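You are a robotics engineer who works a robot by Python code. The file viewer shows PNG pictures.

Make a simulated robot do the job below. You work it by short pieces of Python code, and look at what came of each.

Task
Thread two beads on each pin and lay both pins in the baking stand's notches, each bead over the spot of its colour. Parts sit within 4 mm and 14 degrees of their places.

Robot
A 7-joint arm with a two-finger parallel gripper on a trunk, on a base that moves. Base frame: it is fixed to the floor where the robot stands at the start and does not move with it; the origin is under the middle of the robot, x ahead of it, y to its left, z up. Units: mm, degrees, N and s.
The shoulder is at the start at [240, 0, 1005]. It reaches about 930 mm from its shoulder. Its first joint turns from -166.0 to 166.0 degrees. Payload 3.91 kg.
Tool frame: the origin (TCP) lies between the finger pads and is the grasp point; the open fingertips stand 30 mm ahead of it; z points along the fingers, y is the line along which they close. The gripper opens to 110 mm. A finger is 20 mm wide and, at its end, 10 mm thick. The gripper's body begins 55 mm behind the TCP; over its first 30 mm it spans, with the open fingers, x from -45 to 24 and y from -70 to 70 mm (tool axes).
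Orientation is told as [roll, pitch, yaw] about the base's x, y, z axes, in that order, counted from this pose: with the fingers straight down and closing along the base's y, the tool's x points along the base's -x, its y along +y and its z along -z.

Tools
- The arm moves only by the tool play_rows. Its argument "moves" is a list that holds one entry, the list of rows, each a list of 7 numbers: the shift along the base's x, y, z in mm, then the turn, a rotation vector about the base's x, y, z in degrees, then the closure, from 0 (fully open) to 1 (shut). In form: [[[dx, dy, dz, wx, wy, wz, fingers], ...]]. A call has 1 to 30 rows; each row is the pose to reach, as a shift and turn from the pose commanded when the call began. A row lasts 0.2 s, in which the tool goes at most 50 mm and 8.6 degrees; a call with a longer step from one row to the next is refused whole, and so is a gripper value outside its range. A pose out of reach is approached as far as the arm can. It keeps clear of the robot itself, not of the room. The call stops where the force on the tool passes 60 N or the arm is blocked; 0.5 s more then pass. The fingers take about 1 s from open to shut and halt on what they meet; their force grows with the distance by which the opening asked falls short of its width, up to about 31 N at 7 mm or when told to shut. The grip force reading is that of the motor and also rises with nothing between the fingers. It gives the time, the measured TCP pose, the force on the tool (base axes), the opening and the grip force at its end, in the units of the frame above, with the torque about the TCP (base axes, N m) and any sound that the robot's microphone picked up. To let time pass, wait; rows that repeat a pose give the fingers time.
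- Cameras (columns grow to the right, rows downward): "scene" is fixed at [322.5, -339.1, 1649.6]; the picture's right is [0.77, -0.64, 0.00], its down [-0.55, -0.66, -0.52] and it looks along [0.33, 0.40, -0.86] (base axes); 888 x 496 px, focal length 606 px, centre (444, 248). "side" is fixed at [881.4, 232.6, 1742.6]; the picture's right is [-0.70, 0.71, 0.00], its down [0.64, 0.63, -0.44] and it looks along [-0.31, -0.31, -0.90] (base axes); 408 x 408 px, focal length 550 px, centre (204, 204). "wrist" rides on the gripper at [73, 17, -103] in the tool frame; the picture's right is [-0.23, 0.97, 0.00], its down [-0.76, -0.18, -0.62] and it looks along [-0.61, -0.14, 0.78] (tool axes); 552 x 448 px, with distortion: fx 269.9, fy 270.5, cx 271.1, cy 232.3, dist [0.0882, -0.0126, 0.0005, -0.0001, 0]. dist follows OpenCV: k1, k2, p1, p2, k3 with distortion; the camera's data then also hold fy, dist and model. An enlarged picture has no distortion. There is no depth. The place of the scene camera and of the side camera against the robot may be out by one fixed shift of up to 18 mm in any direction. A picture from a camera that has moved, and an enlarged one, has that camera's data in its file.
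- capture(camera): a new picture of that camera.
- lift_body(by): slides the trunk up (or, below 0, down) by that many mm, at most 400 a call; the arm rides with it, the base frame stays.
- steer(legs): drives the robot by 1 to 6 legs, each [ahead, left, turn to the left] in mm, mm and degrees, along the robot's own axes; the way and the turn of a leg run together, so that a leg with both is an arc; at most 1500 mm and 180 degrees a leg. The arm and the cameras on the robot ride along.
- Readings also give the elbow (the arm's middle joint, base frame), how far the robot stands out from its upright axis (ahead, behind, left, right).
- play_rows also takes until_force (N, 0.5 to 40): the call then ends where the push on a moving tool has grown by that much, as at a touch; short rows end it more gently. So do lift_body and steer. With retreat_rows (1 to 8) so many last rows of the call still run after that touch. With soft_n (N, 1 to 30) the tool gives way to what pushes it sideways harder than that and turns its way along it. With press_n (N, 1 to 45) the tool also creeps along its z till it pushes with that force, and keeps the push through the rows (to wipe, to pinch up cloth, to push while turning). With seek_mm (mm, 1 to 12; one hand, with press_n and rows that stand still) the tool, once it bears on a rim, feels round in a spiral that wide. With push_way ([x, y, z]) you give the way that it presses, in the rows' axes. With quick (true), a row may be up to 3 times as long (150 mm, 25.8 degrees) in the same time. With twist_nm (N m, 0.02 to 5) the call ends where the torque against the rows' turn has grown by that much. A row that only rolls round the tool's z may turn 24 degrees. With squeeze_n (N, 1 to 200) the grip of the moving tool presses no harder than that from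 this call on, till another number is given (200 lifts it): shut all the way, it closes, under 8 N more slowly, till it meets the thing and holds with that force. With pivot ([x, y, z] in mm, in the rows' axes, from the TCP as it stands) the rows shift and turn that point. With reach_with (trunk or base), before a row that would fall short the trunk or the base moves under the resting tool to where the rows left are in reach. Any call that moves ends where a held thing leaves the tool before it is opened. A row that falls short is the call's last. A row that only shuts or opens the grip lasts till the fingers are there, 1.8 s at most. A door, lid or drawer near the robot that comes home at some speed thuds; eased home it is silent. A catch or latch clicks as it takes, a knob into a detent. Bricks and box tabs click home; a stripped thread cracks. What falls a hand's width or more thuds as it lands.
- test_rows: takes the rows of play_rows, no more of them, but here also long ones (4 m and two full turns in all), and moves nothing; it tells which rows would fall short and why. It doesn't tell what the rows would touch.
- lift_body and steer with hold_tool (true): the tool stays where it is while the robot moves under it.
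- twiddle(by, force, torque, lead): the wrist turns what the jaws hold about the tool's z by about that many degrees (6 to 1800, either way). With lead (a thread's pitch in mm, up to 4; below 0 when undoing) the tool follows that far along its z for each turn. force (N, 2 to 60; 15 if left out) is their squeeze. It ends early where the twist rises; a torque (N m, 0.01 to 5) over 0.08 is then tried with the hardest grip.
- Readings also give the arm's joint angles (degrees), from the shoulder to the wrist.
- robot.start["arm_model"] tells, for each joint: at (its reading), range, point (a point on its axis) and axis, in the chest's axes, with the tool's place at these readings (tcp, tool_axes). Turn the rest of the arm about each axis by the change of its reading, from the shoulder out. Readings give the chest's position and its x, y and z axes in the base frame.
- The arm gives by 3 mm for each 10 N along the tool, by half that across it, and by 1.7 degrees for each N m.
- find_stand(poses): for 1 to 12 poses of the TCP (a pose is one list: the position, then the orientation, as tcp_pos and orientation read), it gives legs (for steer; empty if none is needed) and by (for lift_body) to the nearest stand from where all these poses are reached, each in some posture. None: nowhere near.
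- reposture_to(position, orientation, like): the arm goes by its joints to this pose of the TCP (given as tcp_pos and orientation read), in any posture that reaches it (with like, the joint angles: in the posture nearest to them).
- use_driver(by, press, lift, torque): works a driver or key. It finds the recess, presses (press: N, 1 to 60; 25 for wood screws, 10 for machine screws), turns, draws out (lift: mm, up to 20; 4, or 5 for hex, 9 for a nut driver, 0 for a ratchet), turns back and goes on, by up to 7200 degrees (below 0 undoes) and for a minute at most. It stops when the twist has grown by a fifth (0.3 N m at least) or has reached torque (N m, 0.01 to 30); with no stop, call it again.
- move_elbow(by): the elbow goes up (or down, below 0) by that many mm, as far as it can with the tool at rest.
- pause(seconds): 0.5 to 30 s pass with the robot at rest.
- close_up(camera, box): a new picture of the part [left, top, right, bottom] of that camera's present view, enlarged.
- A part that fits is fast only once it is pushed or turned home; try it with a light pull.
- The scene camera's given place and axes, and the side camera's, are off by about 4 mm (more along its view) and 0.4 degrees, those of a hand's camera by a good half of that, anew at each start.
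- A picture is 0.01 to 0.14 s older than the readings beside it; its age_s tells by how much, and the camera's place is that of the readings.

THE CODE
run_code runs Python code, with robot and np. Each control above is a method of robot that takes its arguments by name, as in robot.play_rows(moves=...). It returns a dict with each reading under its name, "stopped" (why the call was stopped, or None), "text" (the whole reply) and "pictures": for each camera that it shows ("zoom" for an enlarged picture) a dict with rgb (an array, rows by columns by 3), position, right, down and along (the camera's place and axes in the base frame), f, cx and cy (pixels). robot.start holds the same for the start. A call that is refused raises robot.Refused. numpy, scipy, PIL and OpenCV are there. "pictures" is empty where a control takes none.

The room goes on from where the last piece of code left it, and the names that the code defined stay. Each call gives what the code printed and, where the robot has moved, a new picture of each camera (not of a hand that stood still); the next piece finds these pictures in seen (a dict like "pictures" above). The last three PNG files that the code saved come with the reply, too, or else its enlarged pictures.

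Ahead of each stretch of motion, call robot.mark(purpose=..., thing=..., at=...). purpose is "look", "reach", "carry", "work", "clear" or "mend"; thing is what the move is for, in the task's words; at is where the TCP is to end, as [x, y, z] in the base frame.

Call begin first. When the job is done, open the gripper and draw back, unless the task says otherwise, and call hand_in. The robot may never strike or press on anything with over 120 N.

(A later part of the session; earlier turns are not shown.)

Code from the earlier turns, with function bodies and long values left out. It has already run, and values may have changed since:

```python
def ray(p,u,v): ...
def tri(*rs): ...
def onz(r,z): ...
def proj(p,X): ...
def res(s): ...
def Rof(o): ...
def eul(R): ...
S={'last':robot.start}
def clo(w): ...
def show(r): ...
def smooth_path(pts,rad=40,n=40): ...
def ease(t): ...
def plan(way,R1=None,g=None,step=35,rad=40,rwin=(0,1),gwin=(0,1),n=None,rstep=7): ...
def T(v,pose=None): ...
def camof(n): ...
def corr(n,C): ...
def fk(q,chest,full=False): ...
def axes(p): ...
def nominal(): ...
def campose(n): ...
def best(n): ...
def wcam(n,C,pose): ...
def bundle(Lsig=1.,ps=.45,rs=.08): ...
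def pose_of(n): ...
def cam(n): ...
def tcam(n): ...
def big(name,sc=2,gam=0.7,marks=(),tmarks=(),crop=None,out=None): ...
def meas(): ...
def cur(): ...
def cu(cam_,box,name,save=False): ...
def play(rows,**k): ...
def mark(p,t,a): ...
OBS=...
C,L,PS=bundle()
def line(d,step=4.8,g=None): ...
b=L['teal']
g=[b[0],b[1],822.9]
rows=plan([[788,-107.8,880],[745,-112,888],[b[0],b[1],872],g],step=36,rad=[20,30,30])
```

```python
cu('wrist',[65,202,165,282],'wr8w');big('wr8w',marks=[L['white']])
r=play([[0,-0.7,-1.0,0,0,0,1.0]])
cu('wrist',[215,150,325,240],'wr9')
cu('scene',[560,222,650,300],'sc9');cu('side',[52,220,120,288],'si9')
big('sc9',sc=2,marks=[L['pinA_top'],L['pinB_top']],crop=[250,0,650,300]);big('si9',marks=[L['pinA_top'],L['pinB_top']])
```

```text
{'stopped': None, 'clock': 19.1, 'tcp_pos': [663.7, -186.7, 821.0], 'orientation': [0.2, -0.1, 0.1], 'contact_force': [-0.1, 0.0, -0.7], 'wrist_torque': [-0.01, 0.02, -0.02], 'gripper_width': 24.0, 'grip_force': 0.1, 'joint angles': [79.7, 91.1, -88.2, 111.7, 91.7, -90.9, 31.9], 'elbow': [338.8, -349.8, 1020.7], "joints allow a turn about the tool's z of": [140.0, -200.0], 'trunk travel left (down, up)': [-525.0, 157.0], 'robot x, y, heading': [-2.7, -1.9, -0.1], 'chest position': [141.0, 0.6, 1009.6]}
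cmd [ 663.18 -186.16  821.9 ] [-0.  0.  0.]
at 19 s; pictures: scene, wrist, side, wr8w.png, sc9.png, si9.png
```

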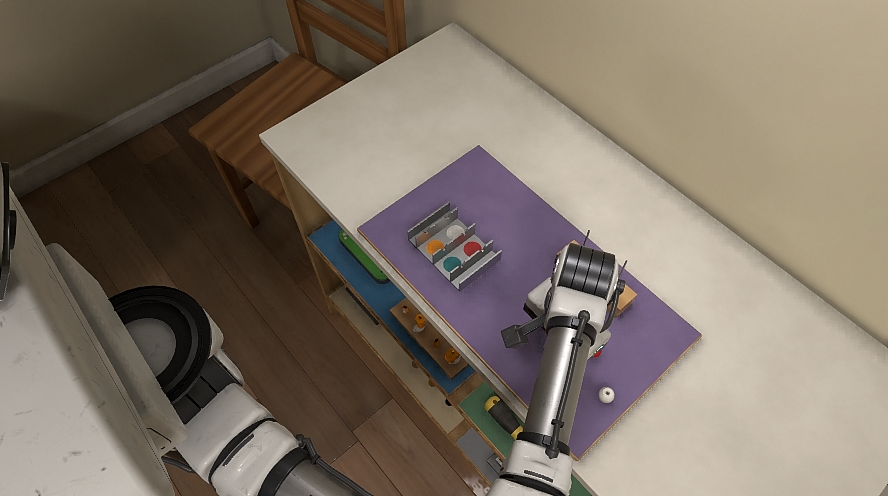

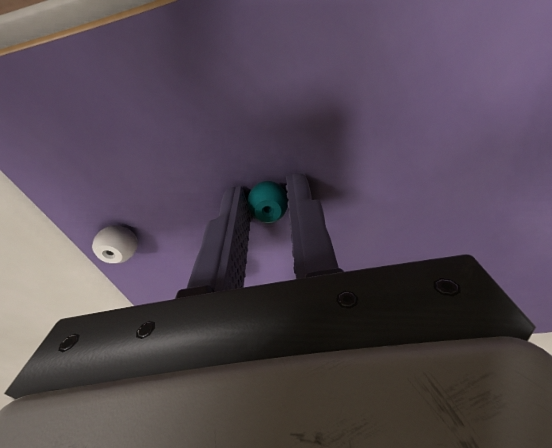

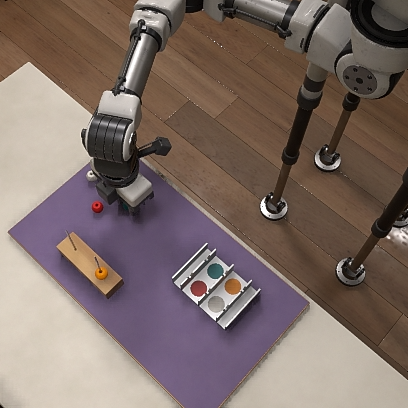

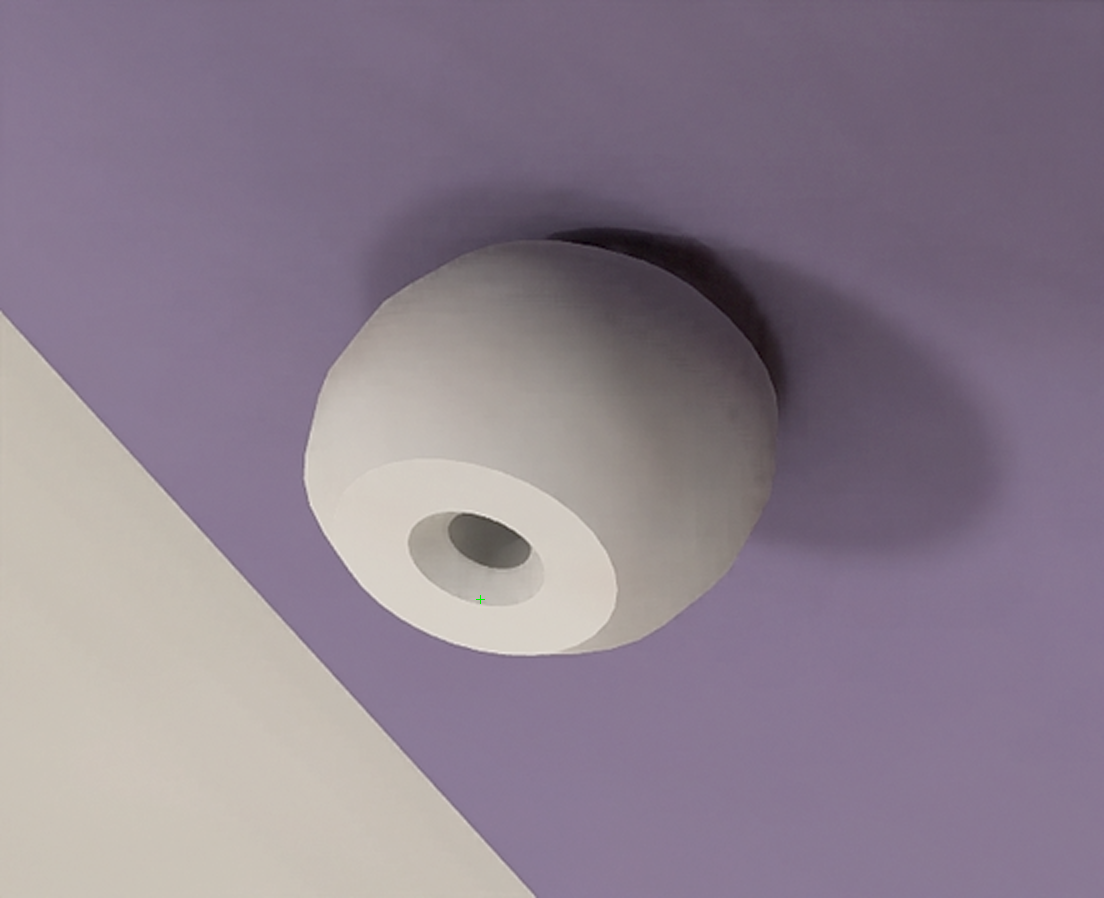

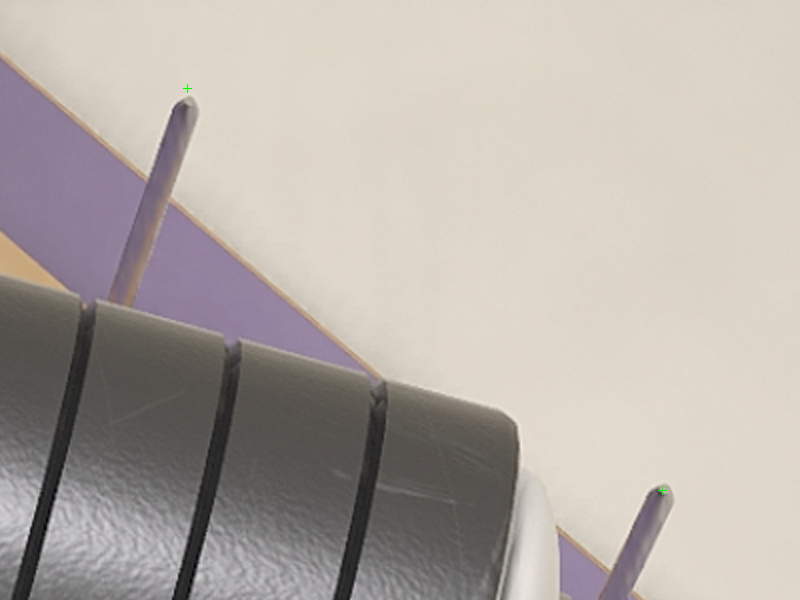

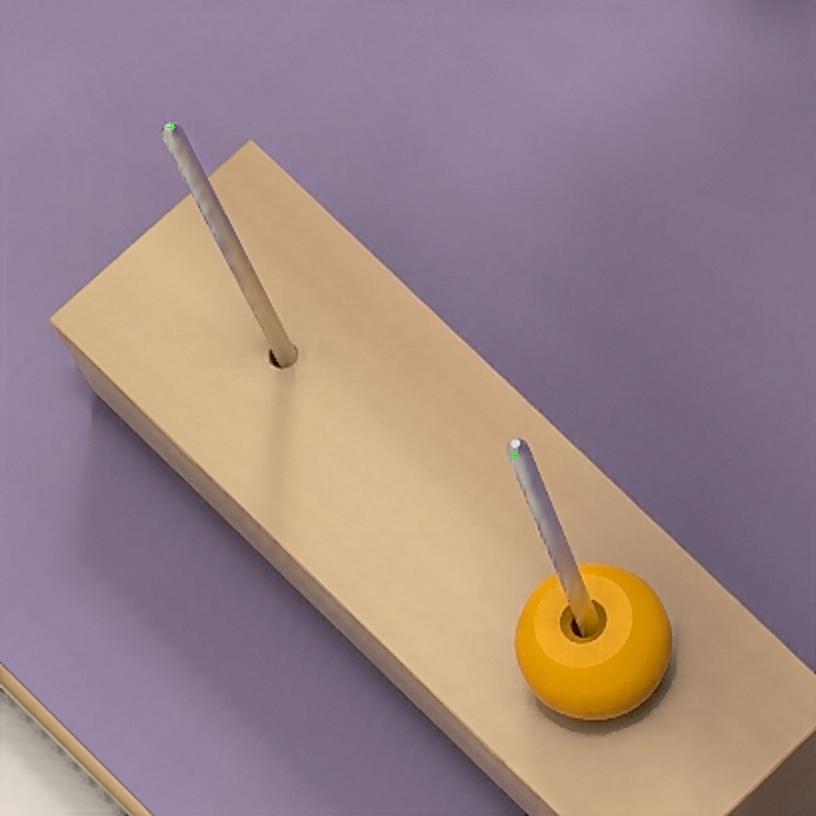

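```python
OBS+=[('wr8','teal',506/2,585/2,1),('wr8w','white',476/2,558/2,1.5)]
C,L,PS=bundle()
for k in('pinA_top','pinA_bot','pinB_top','pinB_bot','red','teal','white','orange'): print(k,L[k])
A,e=tri(ray(cam('sc9'),250+189/2,101/2),ray(cam('si9'),516/2,443/2));print(A,e)
r=robot.capture(camera='wrist');print(r['text'])
cu('wrist',[215,150,325,240],'wr9');big('wr9',gam=.55,tmarks=[[0,0,16]])
```

```text
cost 23.600614900774325 266 max 1.8928302853681087
{'sh': array([ 3.55, -2.25, -6.29]), 'sc': array([-1.76, -0.81, -1.45,  0.05,  0.01,  0.04]), 'si': array([ 2.08,  0.61,  0.89,  0.24, -0.05, -0.03]), 'wr': array([ 3.41,  2.26, -0.42, -0.12,  0.19,  0.04]), 'L': np.float64(30.073335543851215), 'hw': np.float64(9.690009893411052), 'dw': np.float64(0.688946058100114)}
[ 518.9  418.2 1041.8] [ 518.45  418.84 1042.08] [-0.03  0.11 -0.11]
[ 662.5 -185.6  823.1] [ 662.99 -185.05  823.83] [ 0.18 -0.16  0.08]
[779.  117.7 886.1] [778.94 118.08 886.06] [ 0.1  -0.18  0.09]
[780.9 117.1 824.4] [780.6  116.58 823.65] [ 0.13 -0.13  0.07]
[ 791.6 -106.1  956.8] [ 790.68 -106.05  956.46] [-0.18  0.13  0.06]
pinA_top [ 790.36 -106.55  905.2 ]
pinA_bot [ 792.17 -107.95  818.32]
pinB_top [ 792.3  -176.44  904.91]
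pinB_bot [ 794.02 -178.29  818.36]
red [ 707.64 -223.94  807.01]
teal [ 662.62 -185.92  806.94]
white [ 671.47 -282.1   806.64]
orange [779.94 117.65 807.21]
[ 789.13 -107.93  905.11] [0.1, 0.1]
taken
at 19 s; pictures: wr9.png
```

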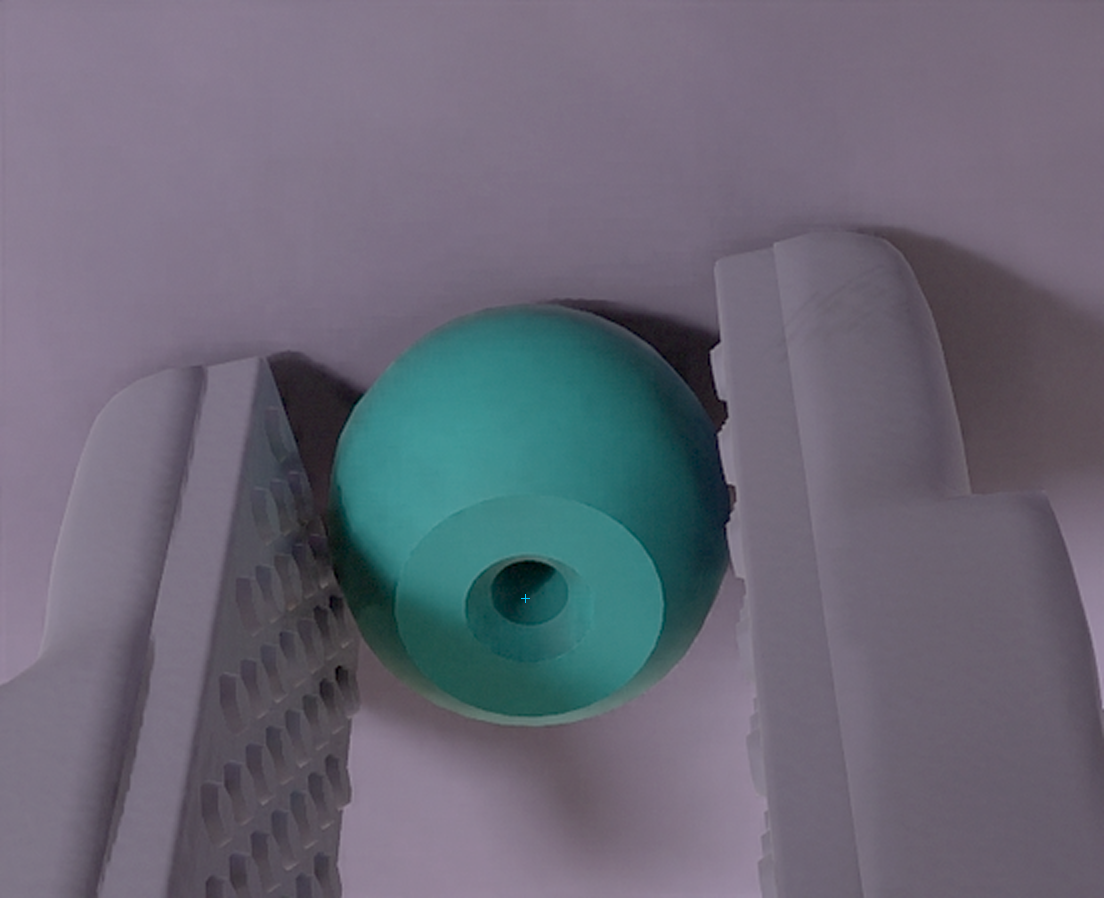

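```python
r=play([[0,0,0,0,0,0,1.0]],squeeze_n=12);print(r['text'])
cu('wrist',[215,150,325,240],'wr9');big('wr9',gam=.55,tmarks=[[0,0,16]])
```

```text
{'stopped': None, 'clock': 19.5, 'tcp_pos': [664.0, -186.4, 821.1], 'orientation': [-0.3, 0.1, 0.2], 'contact_force': [-0.5, 0.2, 0.2], 'mean force': [0.16, 0.1, 0.03], 'wrist_torque': [0.03, -0.03, -0.03], 'gripper_width': 20.0, 'grip_force': 12.3, 'joint angles': [79.4, 91.3, -88.4, 111.6, 91.7, -91.2, 32.1], 'elbow': [340.6, -346.9, 1017.4], "joints allow a turn about the tool's z of": [140.0, -200.0], 'trunk travel left (down, up)': [-525.0, 157.0], 'robot x, y, heading': [-2.7, -1.9, -0.1], 'chest position': [141.0, 0.6, 1009.6]}
cmd [ 663.18 -186.16  821.9 ] [-0.  0.  0.]
clock: 19.5
tcp_pos: [664.0, -186.4, 821.1]
orientation: [-0.3, 0.1, 0.2]
contact_force: [-0.5, 0.2, 0.2]
mean force: [0.16, 0.1, 0.03]
wrist_torque: [0.03, -0.03, -0.03]
gripper_width: 20.0
grip_force: 12.3
joint angles: [79.4, 91.3, -88.4, 111.6, 91.7, -91.2, 32.1]
elbow: [340.6, -346.9, 1017.4]
joints allow a turn about the tool's z of: [140.0, -200.0]
trunk travel left (down, up): [-525.0, 157.0]
robot x, y, heading: [-2.7, -1.9, -0.1]
stands out: [714.0, 340.0, 340.0, 413.0]
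chest position: [141.0, 0.6, 1009.6]
chest axes: [[1.0, 0.0, -0.0001], [0.0, 1.0, -0.0001], [0.0001, 0.0001, 1.0]]
at 20 s; pictures: scene, wrist, side, wr9.png
```

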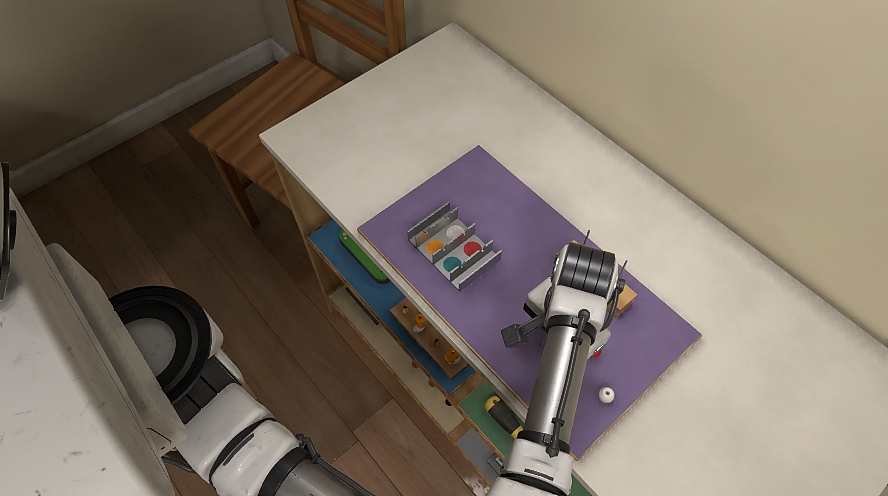

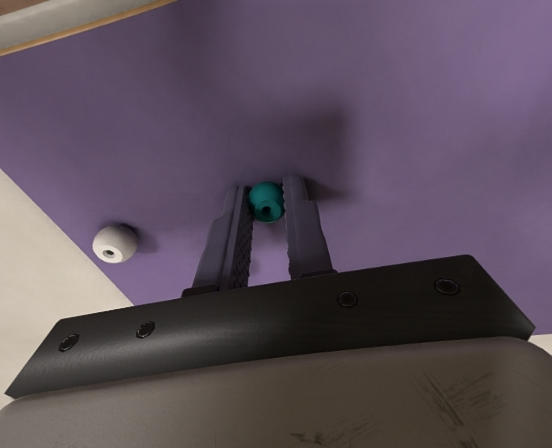

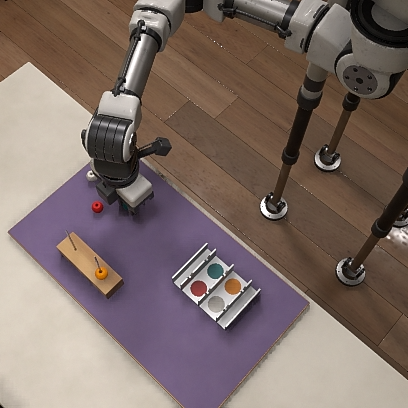

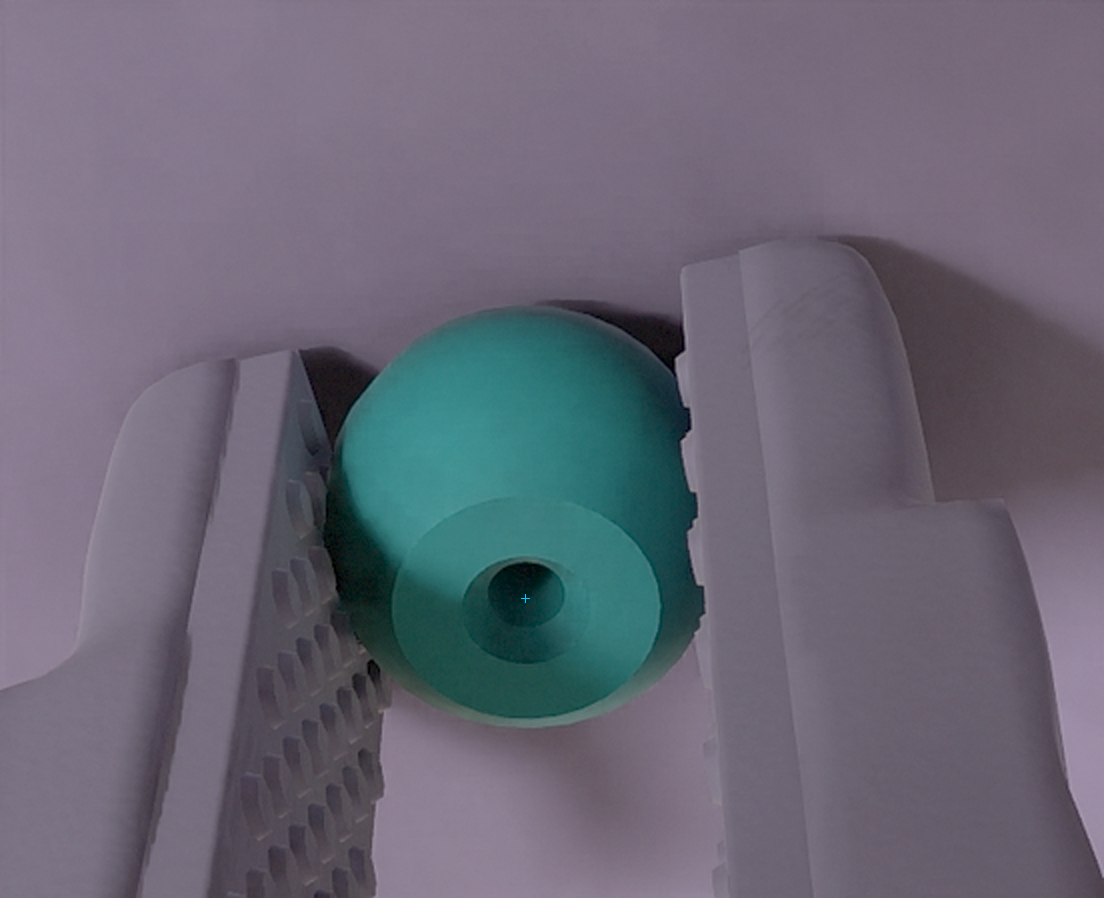

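```python
mark('carry','teal bead',[A[0],A[1],955])
rows=plan([[664,-186,875],[752,-128,968],[A[0],A[1],968],[A[0],A[1],955]],step=42,rad=[35,30,13])
print(np.array(rows)[:,:3]+S['cp'])
r=play(rows)
cu('wrist',[215,140,325,230],'wr10');big('wr10',gam=.6,marks=[A],tmarks=[[0,0,15.2]])
print(best('wr10')[0],eul(best('wr10')[1]))
```

```text
[[ 663.29 -186.14  829.07]
 [ 664.05 -185.78  849.69]
 [ 672.62 -180.28  879.39]
 [ 694.76 -165.73  907.5 ]
 [ 720.62 -148.69  934.83]
 [ 745.84 -132.31  959.27]
 [ 771.78 -117.31  968.  ]
 [ 787.95 -108.56  961.99]
 [ 789.13 -107.93  955.  ]]
{'stopped': None, 'clock': 21.8, 'tcp_pos': [789.6, -107.4, 955.1], 'orientation': [-0.3, 0.1, 0.2], 'contact_force': [-0.4, -0.9, 0.0], 'wrist_torque': [-0.02, 0.0, 0.0], 'gripper_width': 19.8, 'grip_force': 12.2, 'joint angles': [54.6, 101.7, -80.5, 85.1, 100.9, -100.4, 32.3], 'elbow': [471.9, -266.9, 1089.7], "joints allow a turn about the tool's z of": [140.0, -200.0], 'trunk travel left (down, up)': [-525.0, 157.0], 'robot x, y, heading': [-2.7, -1.9, -0.1], 'chest position': [141.0, 0.6, 1009.5]}
cmd [ 789.13 -107.93  955.  ] [-0.  0.  0.]
[ 788.54 -107.57  955.5 ] [-0.2   0.02  0.12]
at 22 s; pictures: scene, wrist, side, wr10.png
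```

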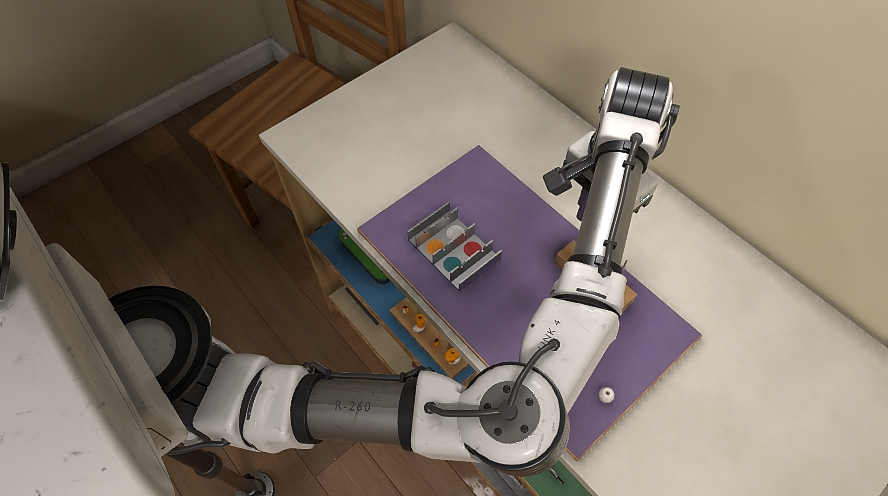

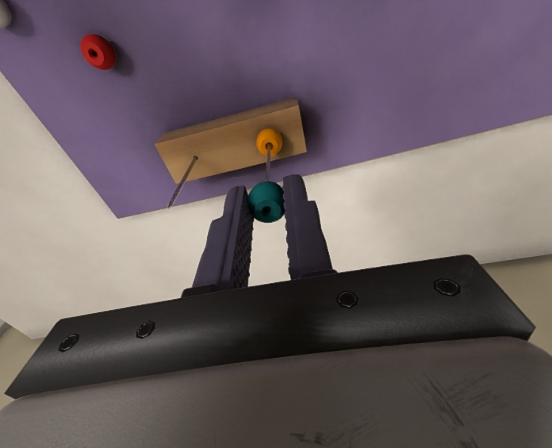

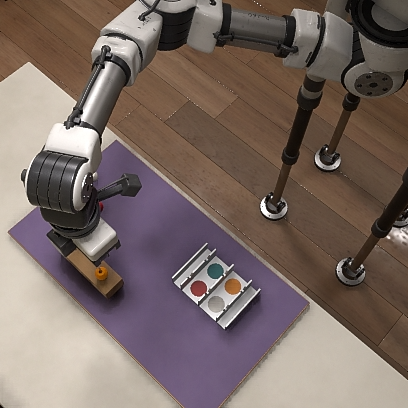

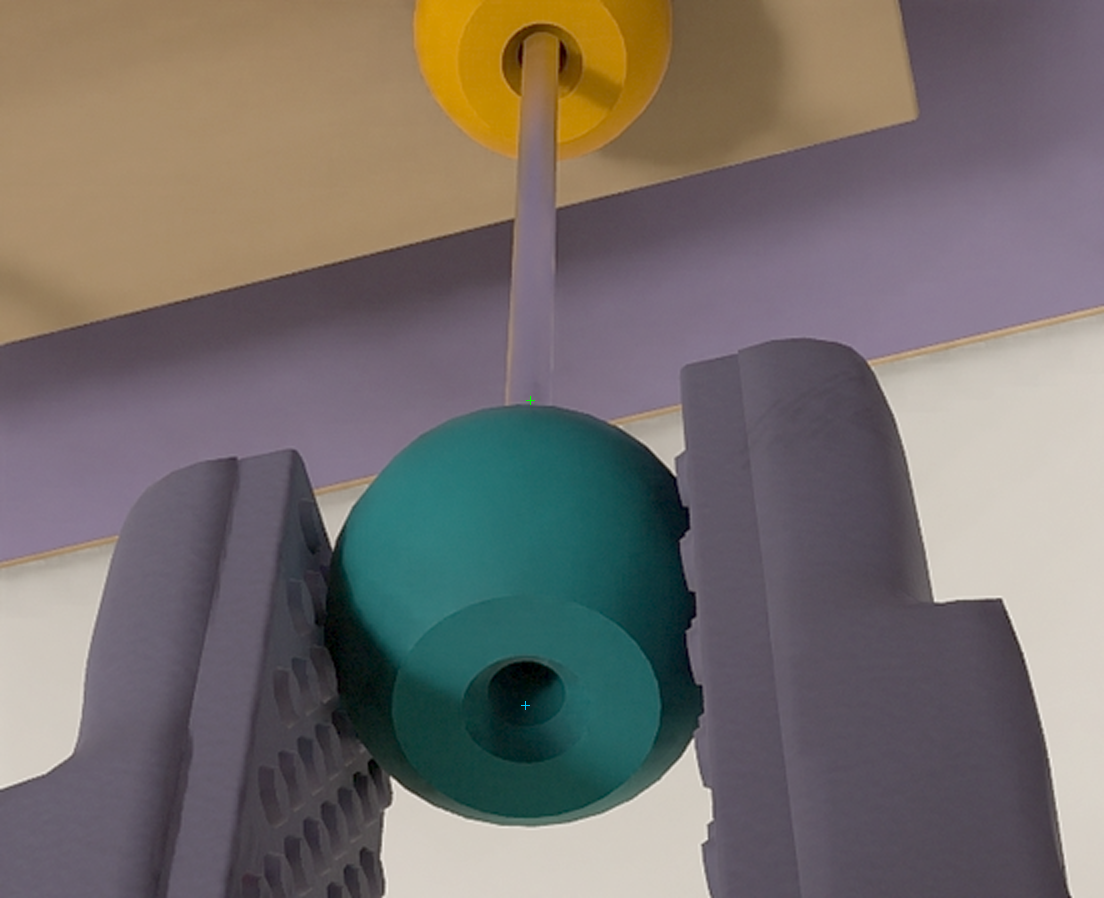

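```python
cu('wrist',[140,85,320,215],'wr10b');big('wr10b',marks=[L[k] for k in('pinB_bot','pinB_top','blk1','blk2','blk3','blk4','blk2b')])
cu('wrist',[125,150,217,225],'wr10c');big('wr10c',marks=[L['pinB_top']])
```

```text
at 22 s; pictures: wr10b.png, wr10c.png
```

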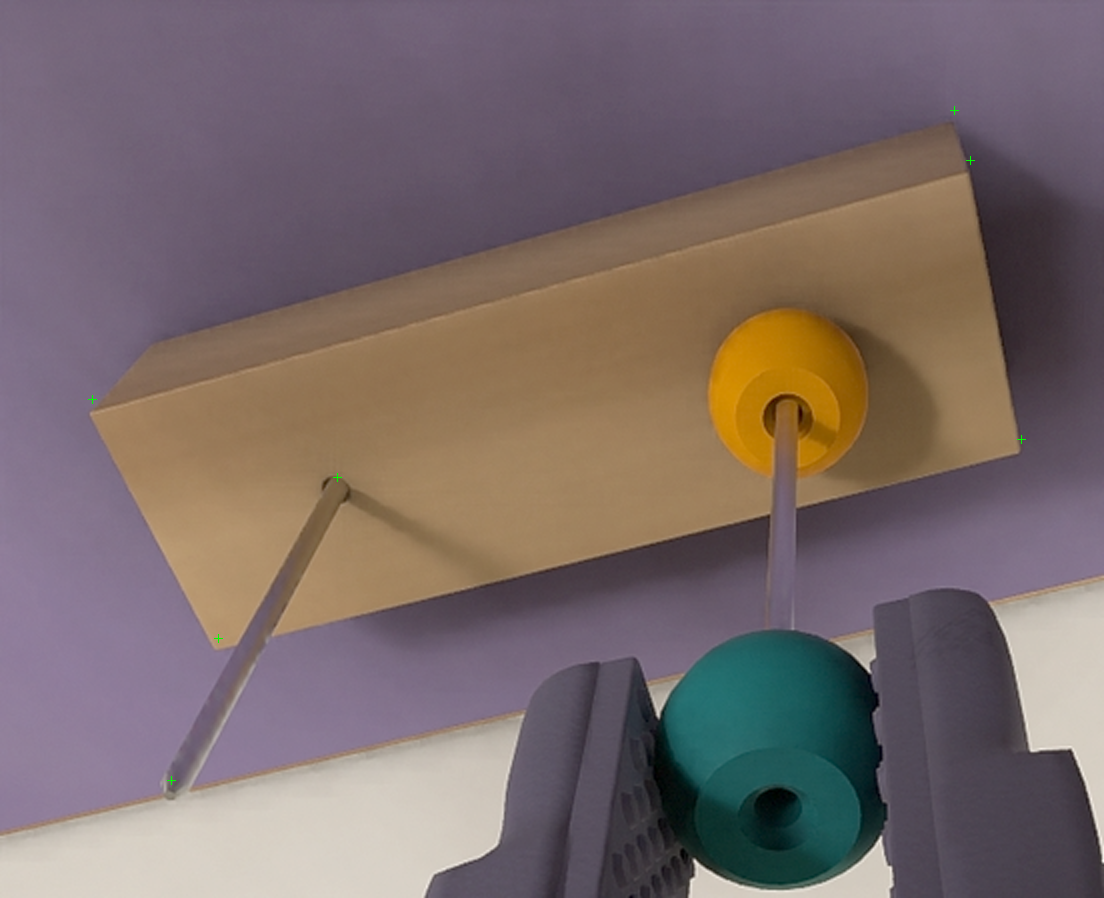

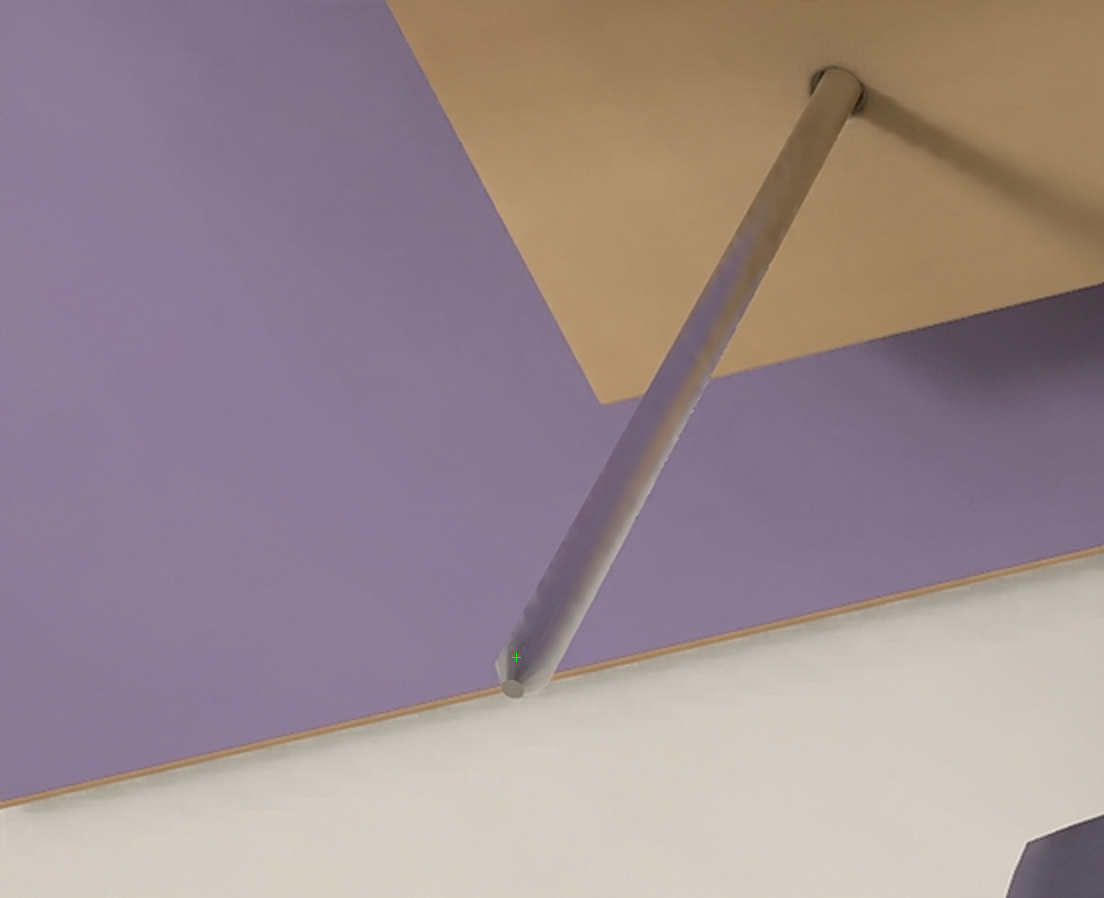

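```python
OBS+=[('wr10b','pinB_bot',336/2,488/2,1.3),('wr10c','pinB_top',513/2,688/2,2),
('wr10b','blk2b',952/2,122/2,1.3),('wr10b','blk2',968/2,171/2,1.3),('wr10b','blk1',1020/2,452/2,1.3),('wr10b','blk3',91/2,412/2,1.3),('wr10b','blk4',216/2,650/2,1.3)]
C,L,PS=bundle(ps=.55,rs=.1)
A,e=tri(ray(cam('sc9'),250+189/2,101/2),ray(cam('si9'),516/2,443/2))
t,R=pose_of('wr10');print(A,R.T@(A-t),R.T@(L['pinA_bot']-t),onz(ray(tcam('wr10'),527/2,708/2),15.2))
for k in('pinA_bot','pinB_top','pinB_bot','red','teal','white','orange'): print(k,L[k])
```

```text
cost 25.43636248473291 286 max 1.8899682462660174
{'sh': array([ 3.79, -2.09, -5.5 ]), 'sc': array([-1.49, -0.74, -1.27,  0.  ,  0.03,  0.07]), 'si': array([ 1.84,  0.55,  0.78,  0.24, -0.06,  0.  ]), 'wr': array([ 3.4 ,  2.27, -0.44, -0.11,  0.21,  0.02]), 'L': np.float64(30.088843920203278), 'hw': np.float64(9.693922368810101), 'dw': np.float64(0.6935171147444872)}
[ 518.9  418.2 1041.8] [ 518.4   418.88 1042.14] [-0.04  0.1  -0.11]
[ 662.5 -185.6  823.1] [ 663.23 -185.19  824.1 ] [ 0.17 -0.16  0.09]
[779.  117.7 886.1] [779.1  118.06 886.1 ] [ 0.08 -0.2   0.1 ]
[780.9 117.1 824.4] [780.78 116.5  823.63] [ 0.13 -0.13  0.07]
[ 789.6 -107.4  955.1] [ 787.71 -107.25  954.94] [-0.17  0.08  0.1 ]
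[ 791.6 -106.1  956.8] [ 790.96 -106.16  956.68] [-0.18  0.12  0.08]
[ 789.43 -108.03  905.38] [-1.79 -0.64 49.56] [ -4.95  -0.46 136.49] [-0.17  0.07 15.2 ]
pinA_bot [ 792.48 -108.1   818.45]
pinB_top [ 792.66 -176.57  905.31]
pinB_bot [ 794.37 -178.45  818.47]
red [ 708.   -224.18  807.2 ]
teal [ 662.95 -186.09  807.05]
white [ 671.86 -282.38  806.81]
orange [780.11 117.58 807.18]
at 22 s; pictures: none, as the robot has not moved
```

```python
def thread_rows(dtop,dend,dz):
    n=int(np.ceil(dz/4.8));rows=[]
    for i in range(1,n+1):
        z=dz*i/n
        xy=np.array(dtop)*min(1,z/8)+(np.array(dend)-dtop)*np.clip((z-25)/(dz-25),0,1)
        rows.append([float(xy[0]),float(xy[1]),float(-z),0,0,0,1.])
    return rows
mark('work','teal bead onto pin',[792,-108,871.4])
r=play(thread_rows([1.6,-.7],[3.9,-.6],83.5),until_force=6)
cu('wrist',[215,150,325,240],'wr11');big('wr11',gam=.6,tmarks=[[0,0,15.2]])
```

```text
{'stopped': None, 'clock': 25.8, 'tcp_pos': [792.2, -108.1, 872.1], 'orientation': [-0.3, 0.1, 0.2], 'contact_force': [-0.5, 0.5, -0.4], 'wrist_torque': [0.01, 0.01, 0.01], 'gripper_width': 19.8, 'grip_force': 11.5, 'joint angles': [55.2, 95.9, -86.4, 87.8, 95.7, -94.0, 32.8], 'elbow': [474.1, -273.3, 1048.3], "joints allow a turn about the tool's z of": [140.0, -200.0], 'trunk travel left (down, up)': [-525.0, 157.0], 'robot x, y, heading': [-2.7, -1.9, -0.1], 'chest position': [141.0, 0.6, 1009.7]}
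cmd [ 793.03 -108.53  871.5 ] [-0.  0.  0.]
at 26 s; pictures: scene, wrist, side, wr11.png
```

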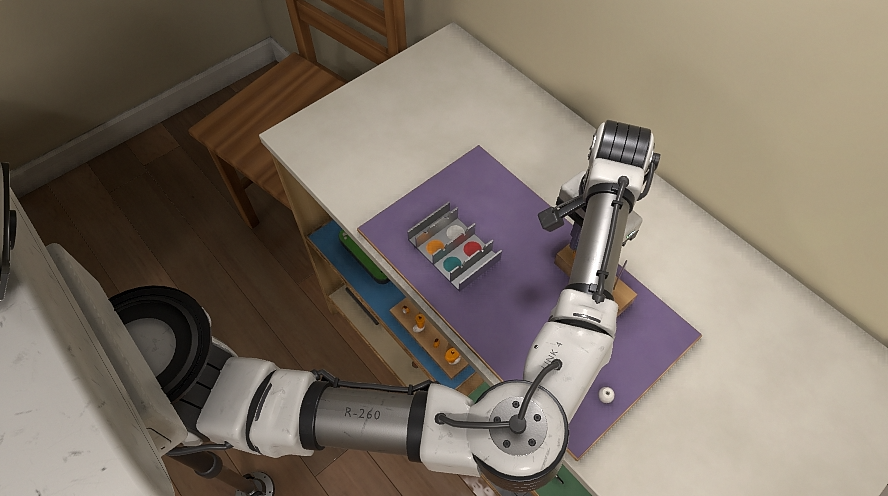

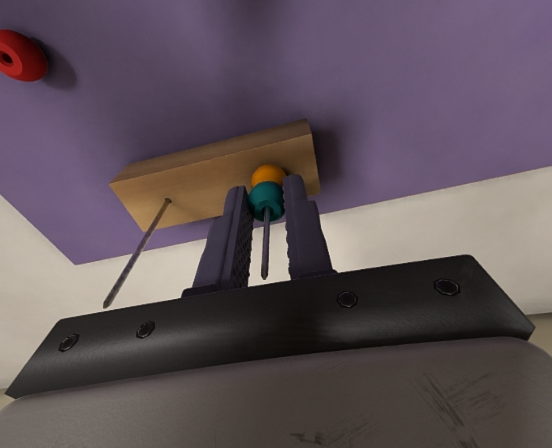

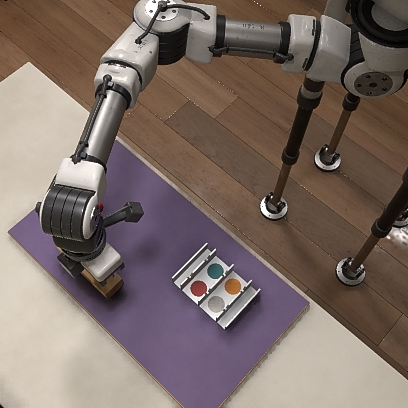

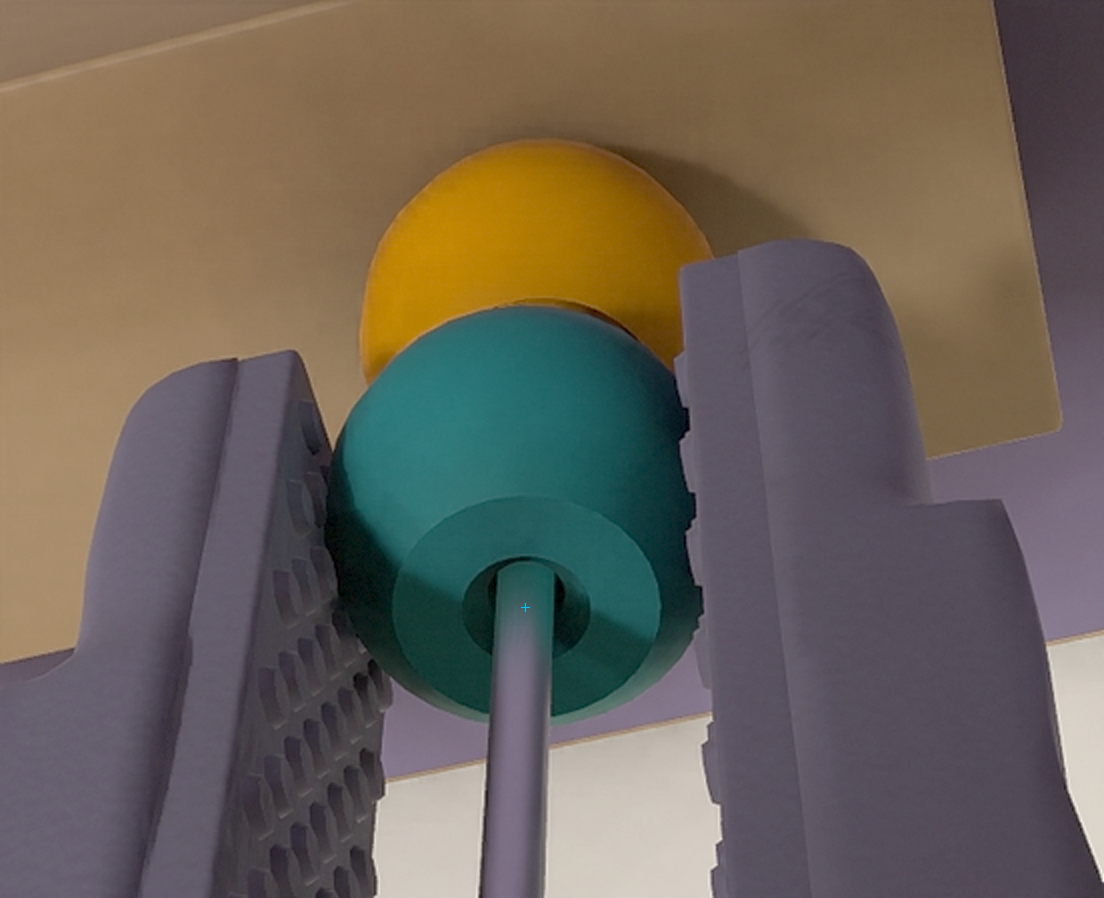

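```python
mark('clear','teal bead',S['cp'])
r=play([[0,0,0,0,0,0,clo(38)]])
b=L['white'];g=[b[0]+.3,b[1],822.0]
mark('reach','white bead',g)
rows=plan([[786,-108.5,888],[745,-116,892],[b[0],b[1],872],g],step=40,rad=[15,30,30])
r=play(rows)
cu('wrist',[215,150,325,240],'wr12');big('wr12',gam=.7,marks=[b],tmarks=[[0,0,15.5]])
print(best('wr12')[0])
```

```text
{'stopped': None, 'clock': 26.6, 'tcp_pos': [792.0, -108.3, 872.2], 'orientation': [0.2, -0.2, 0.0], 'contact_force': [0.6, -0.3, -0.2], 'mean force': [-0.2, -0.14, 0.13], 'wrist_torque': [0.0, 0.01, 0.0], 'gripper_width': 38.0, 'grip_force': 0.0, 'joint angles': [55.5, 95.8, -86.2, 88.1, 95.7, -93.6, 32.8], 'elbow': [473.3, -278.0, 1048.0], "joints allow a turn about the tool's z of": [140.0, -200.0], 'trunk travel left (down, up)': [-525.0, 157.0], 'robot x, y, heading': [-2.7, -1.9, -0.1], 'chest position': [141.0, 0.6, 1009.7]}
cmd [ 793.03 -108.53  871.5 ] [-0.  0.  0.]
{'stopped': None, 'clock': 29.3, 'tcp_pos': [672.9, -281.4, 823.4], 'orientation': [0.2, -0.2, 0.0], 'contact_force': [-0.6, -0.3, -0.5], 'wrist_torque': [0.0, -0.01, 0.0], 'gripper_width': 38.0, 'grip_force': 0.0, 'joint angles': [83.3, 90.9, -88.0, 100.2, 91.4, -91.5, 16.8], 'elbow': [315.4, -350.5, 1016.7], "joints allow a turn about the tool's z of": [150.0, -180.0], 'trunk travel left (down, up)': [-525.0, 157.0], 'robot x, y, heading': [-2.7, -1.9, -0.1], 'chest position': [140.8, -0.2, 1008.0]}
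cmd [ 672.16 -282.38  822.  ] [-0.  0.  0.]
[ 671.75 -281.45  822.83]
at 29 s; pictures: scene, wrist, side, wr12.png
```

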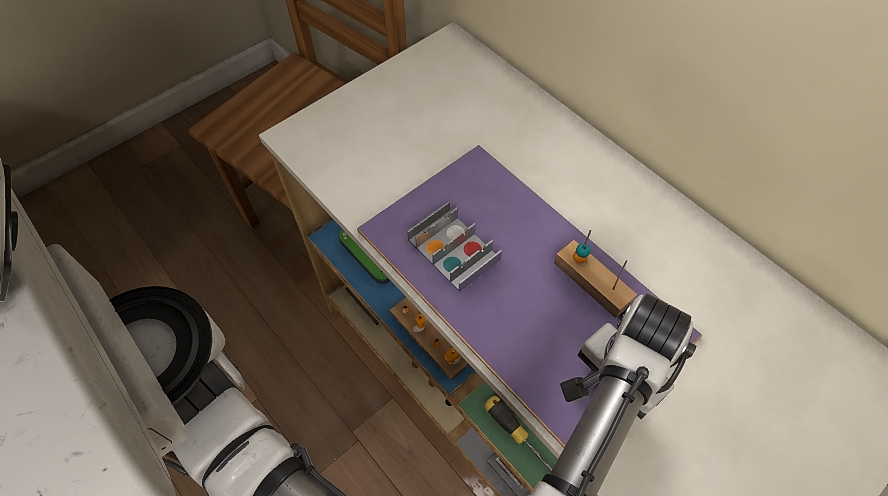

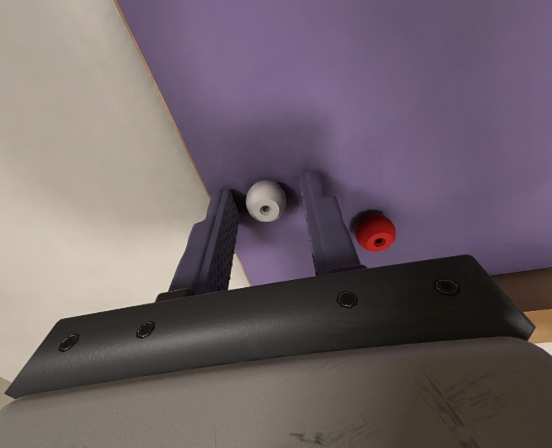

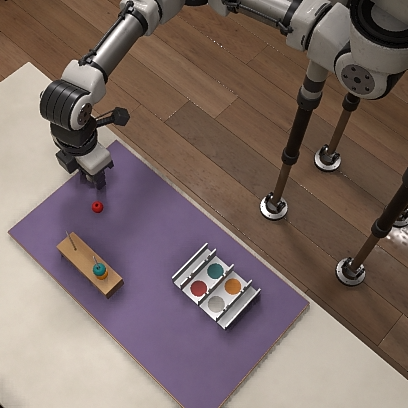

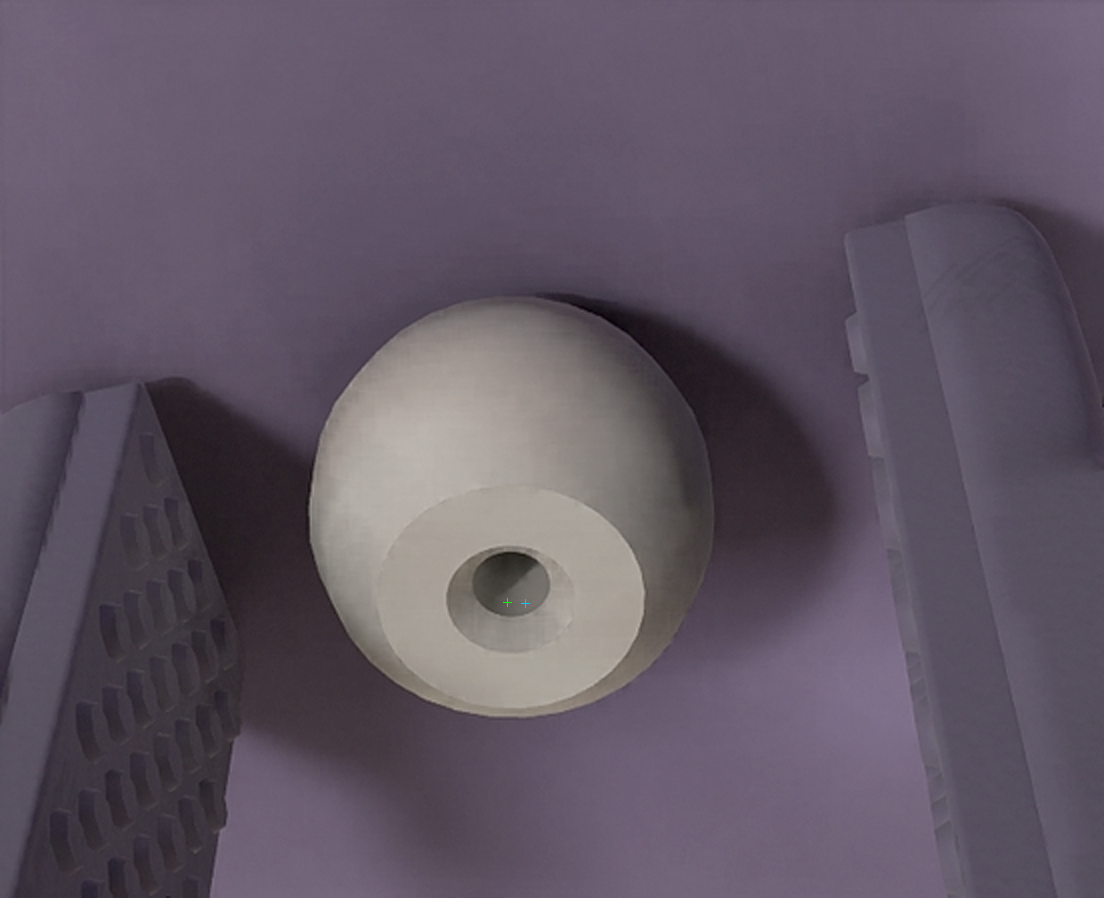

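```python
OBS+=[('wr12','white',511/2,599/2,1)]
r=play([[0,0,0,0,0,0,1.0]],squeeze_n=12)
if r['grip_force']>8 and 18<r['gripper_width']<23:
    B=L['pinB_top']
    mark('carry','white bead',[B[0],B[1],959])
    rows=plan([[673,-282,875],[755,-205,970],[B[0]+.7,B[1],970],[B[0]+.7,B[1],959]],step=42,rad=[35,30,11])
    r=play(rows)
    cu('wrist',[215,140,325,230],'wr13');big('wr13',gam=.7,marks=[B],tmarks=[[0,0,15.8]])
    print(best('wr13')[0],eul(best('wr13')[1]))
```

```text
{'stopped': None, 'clock': 30.8, 'tcp_pos': [673.0, -281.2, 823.3], 'orientation': [0.0, -0.1, 0.1], 'contact_force': [-0.8, -0.5, 0.6], 'mean force': [-0.16, -0.11, 0.2], 'wrist_torque': [0.04, 0.0, 0.01], 'gripper_width': 21.7, 'grip_force': 10.6, 'joint angles': [83.2, 91.0, -88.1, 100.2, 91.3, -91.6, 16.9], 'elbow': [317.0, -353.8, 1017.3], "joints allow a turn about the tool's z of": [150.0, -180.0], 'trunk travel left (down, up)': [-525.0, 157.0], 'robot x, y, heading': [-2.7, -1.9, -0.1], 'chest position': [140.9, -0.2, 1008.0]}
cmd [ 672.16 -282.38  822.  ] [-0.  0.  0.]
{'stopped': None, 'clock': 33.2, 'tcp_pos': [792.5, -177.7, 959.8], 'orientation': [0.0, -0.1, 0.1], 'contact_force': [0.3, -0.1, 0.3], 'wrist_torque': [0.0, -0.01, 0.0], 'gripper_width': 21.6, 'grip_force': 10.3, 'joint angles': [58.5, 102.5, -81.6, 79.0, 100.8, -100.4, 22.3], 'elbow': [454.5, -280.5, 1090.3], "joints allow a turn about the tool's z of": [150.0, -190.0], 'trunk travel left (down, up)': [-525.0, 157.0], 'robot x, y, heading': [-2.7, -1.9, -0.1], 'chest position': [139.7, -0.3, 1009.7]}
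cmd [ 793.36 -176.57  959.  ] [-0.  0.  0.]
[ 791.51 -177.88  959.51] [-0.01 -0.09  0.08]
at 33 s; pictures: scene, wrist, side, wr13.png
```

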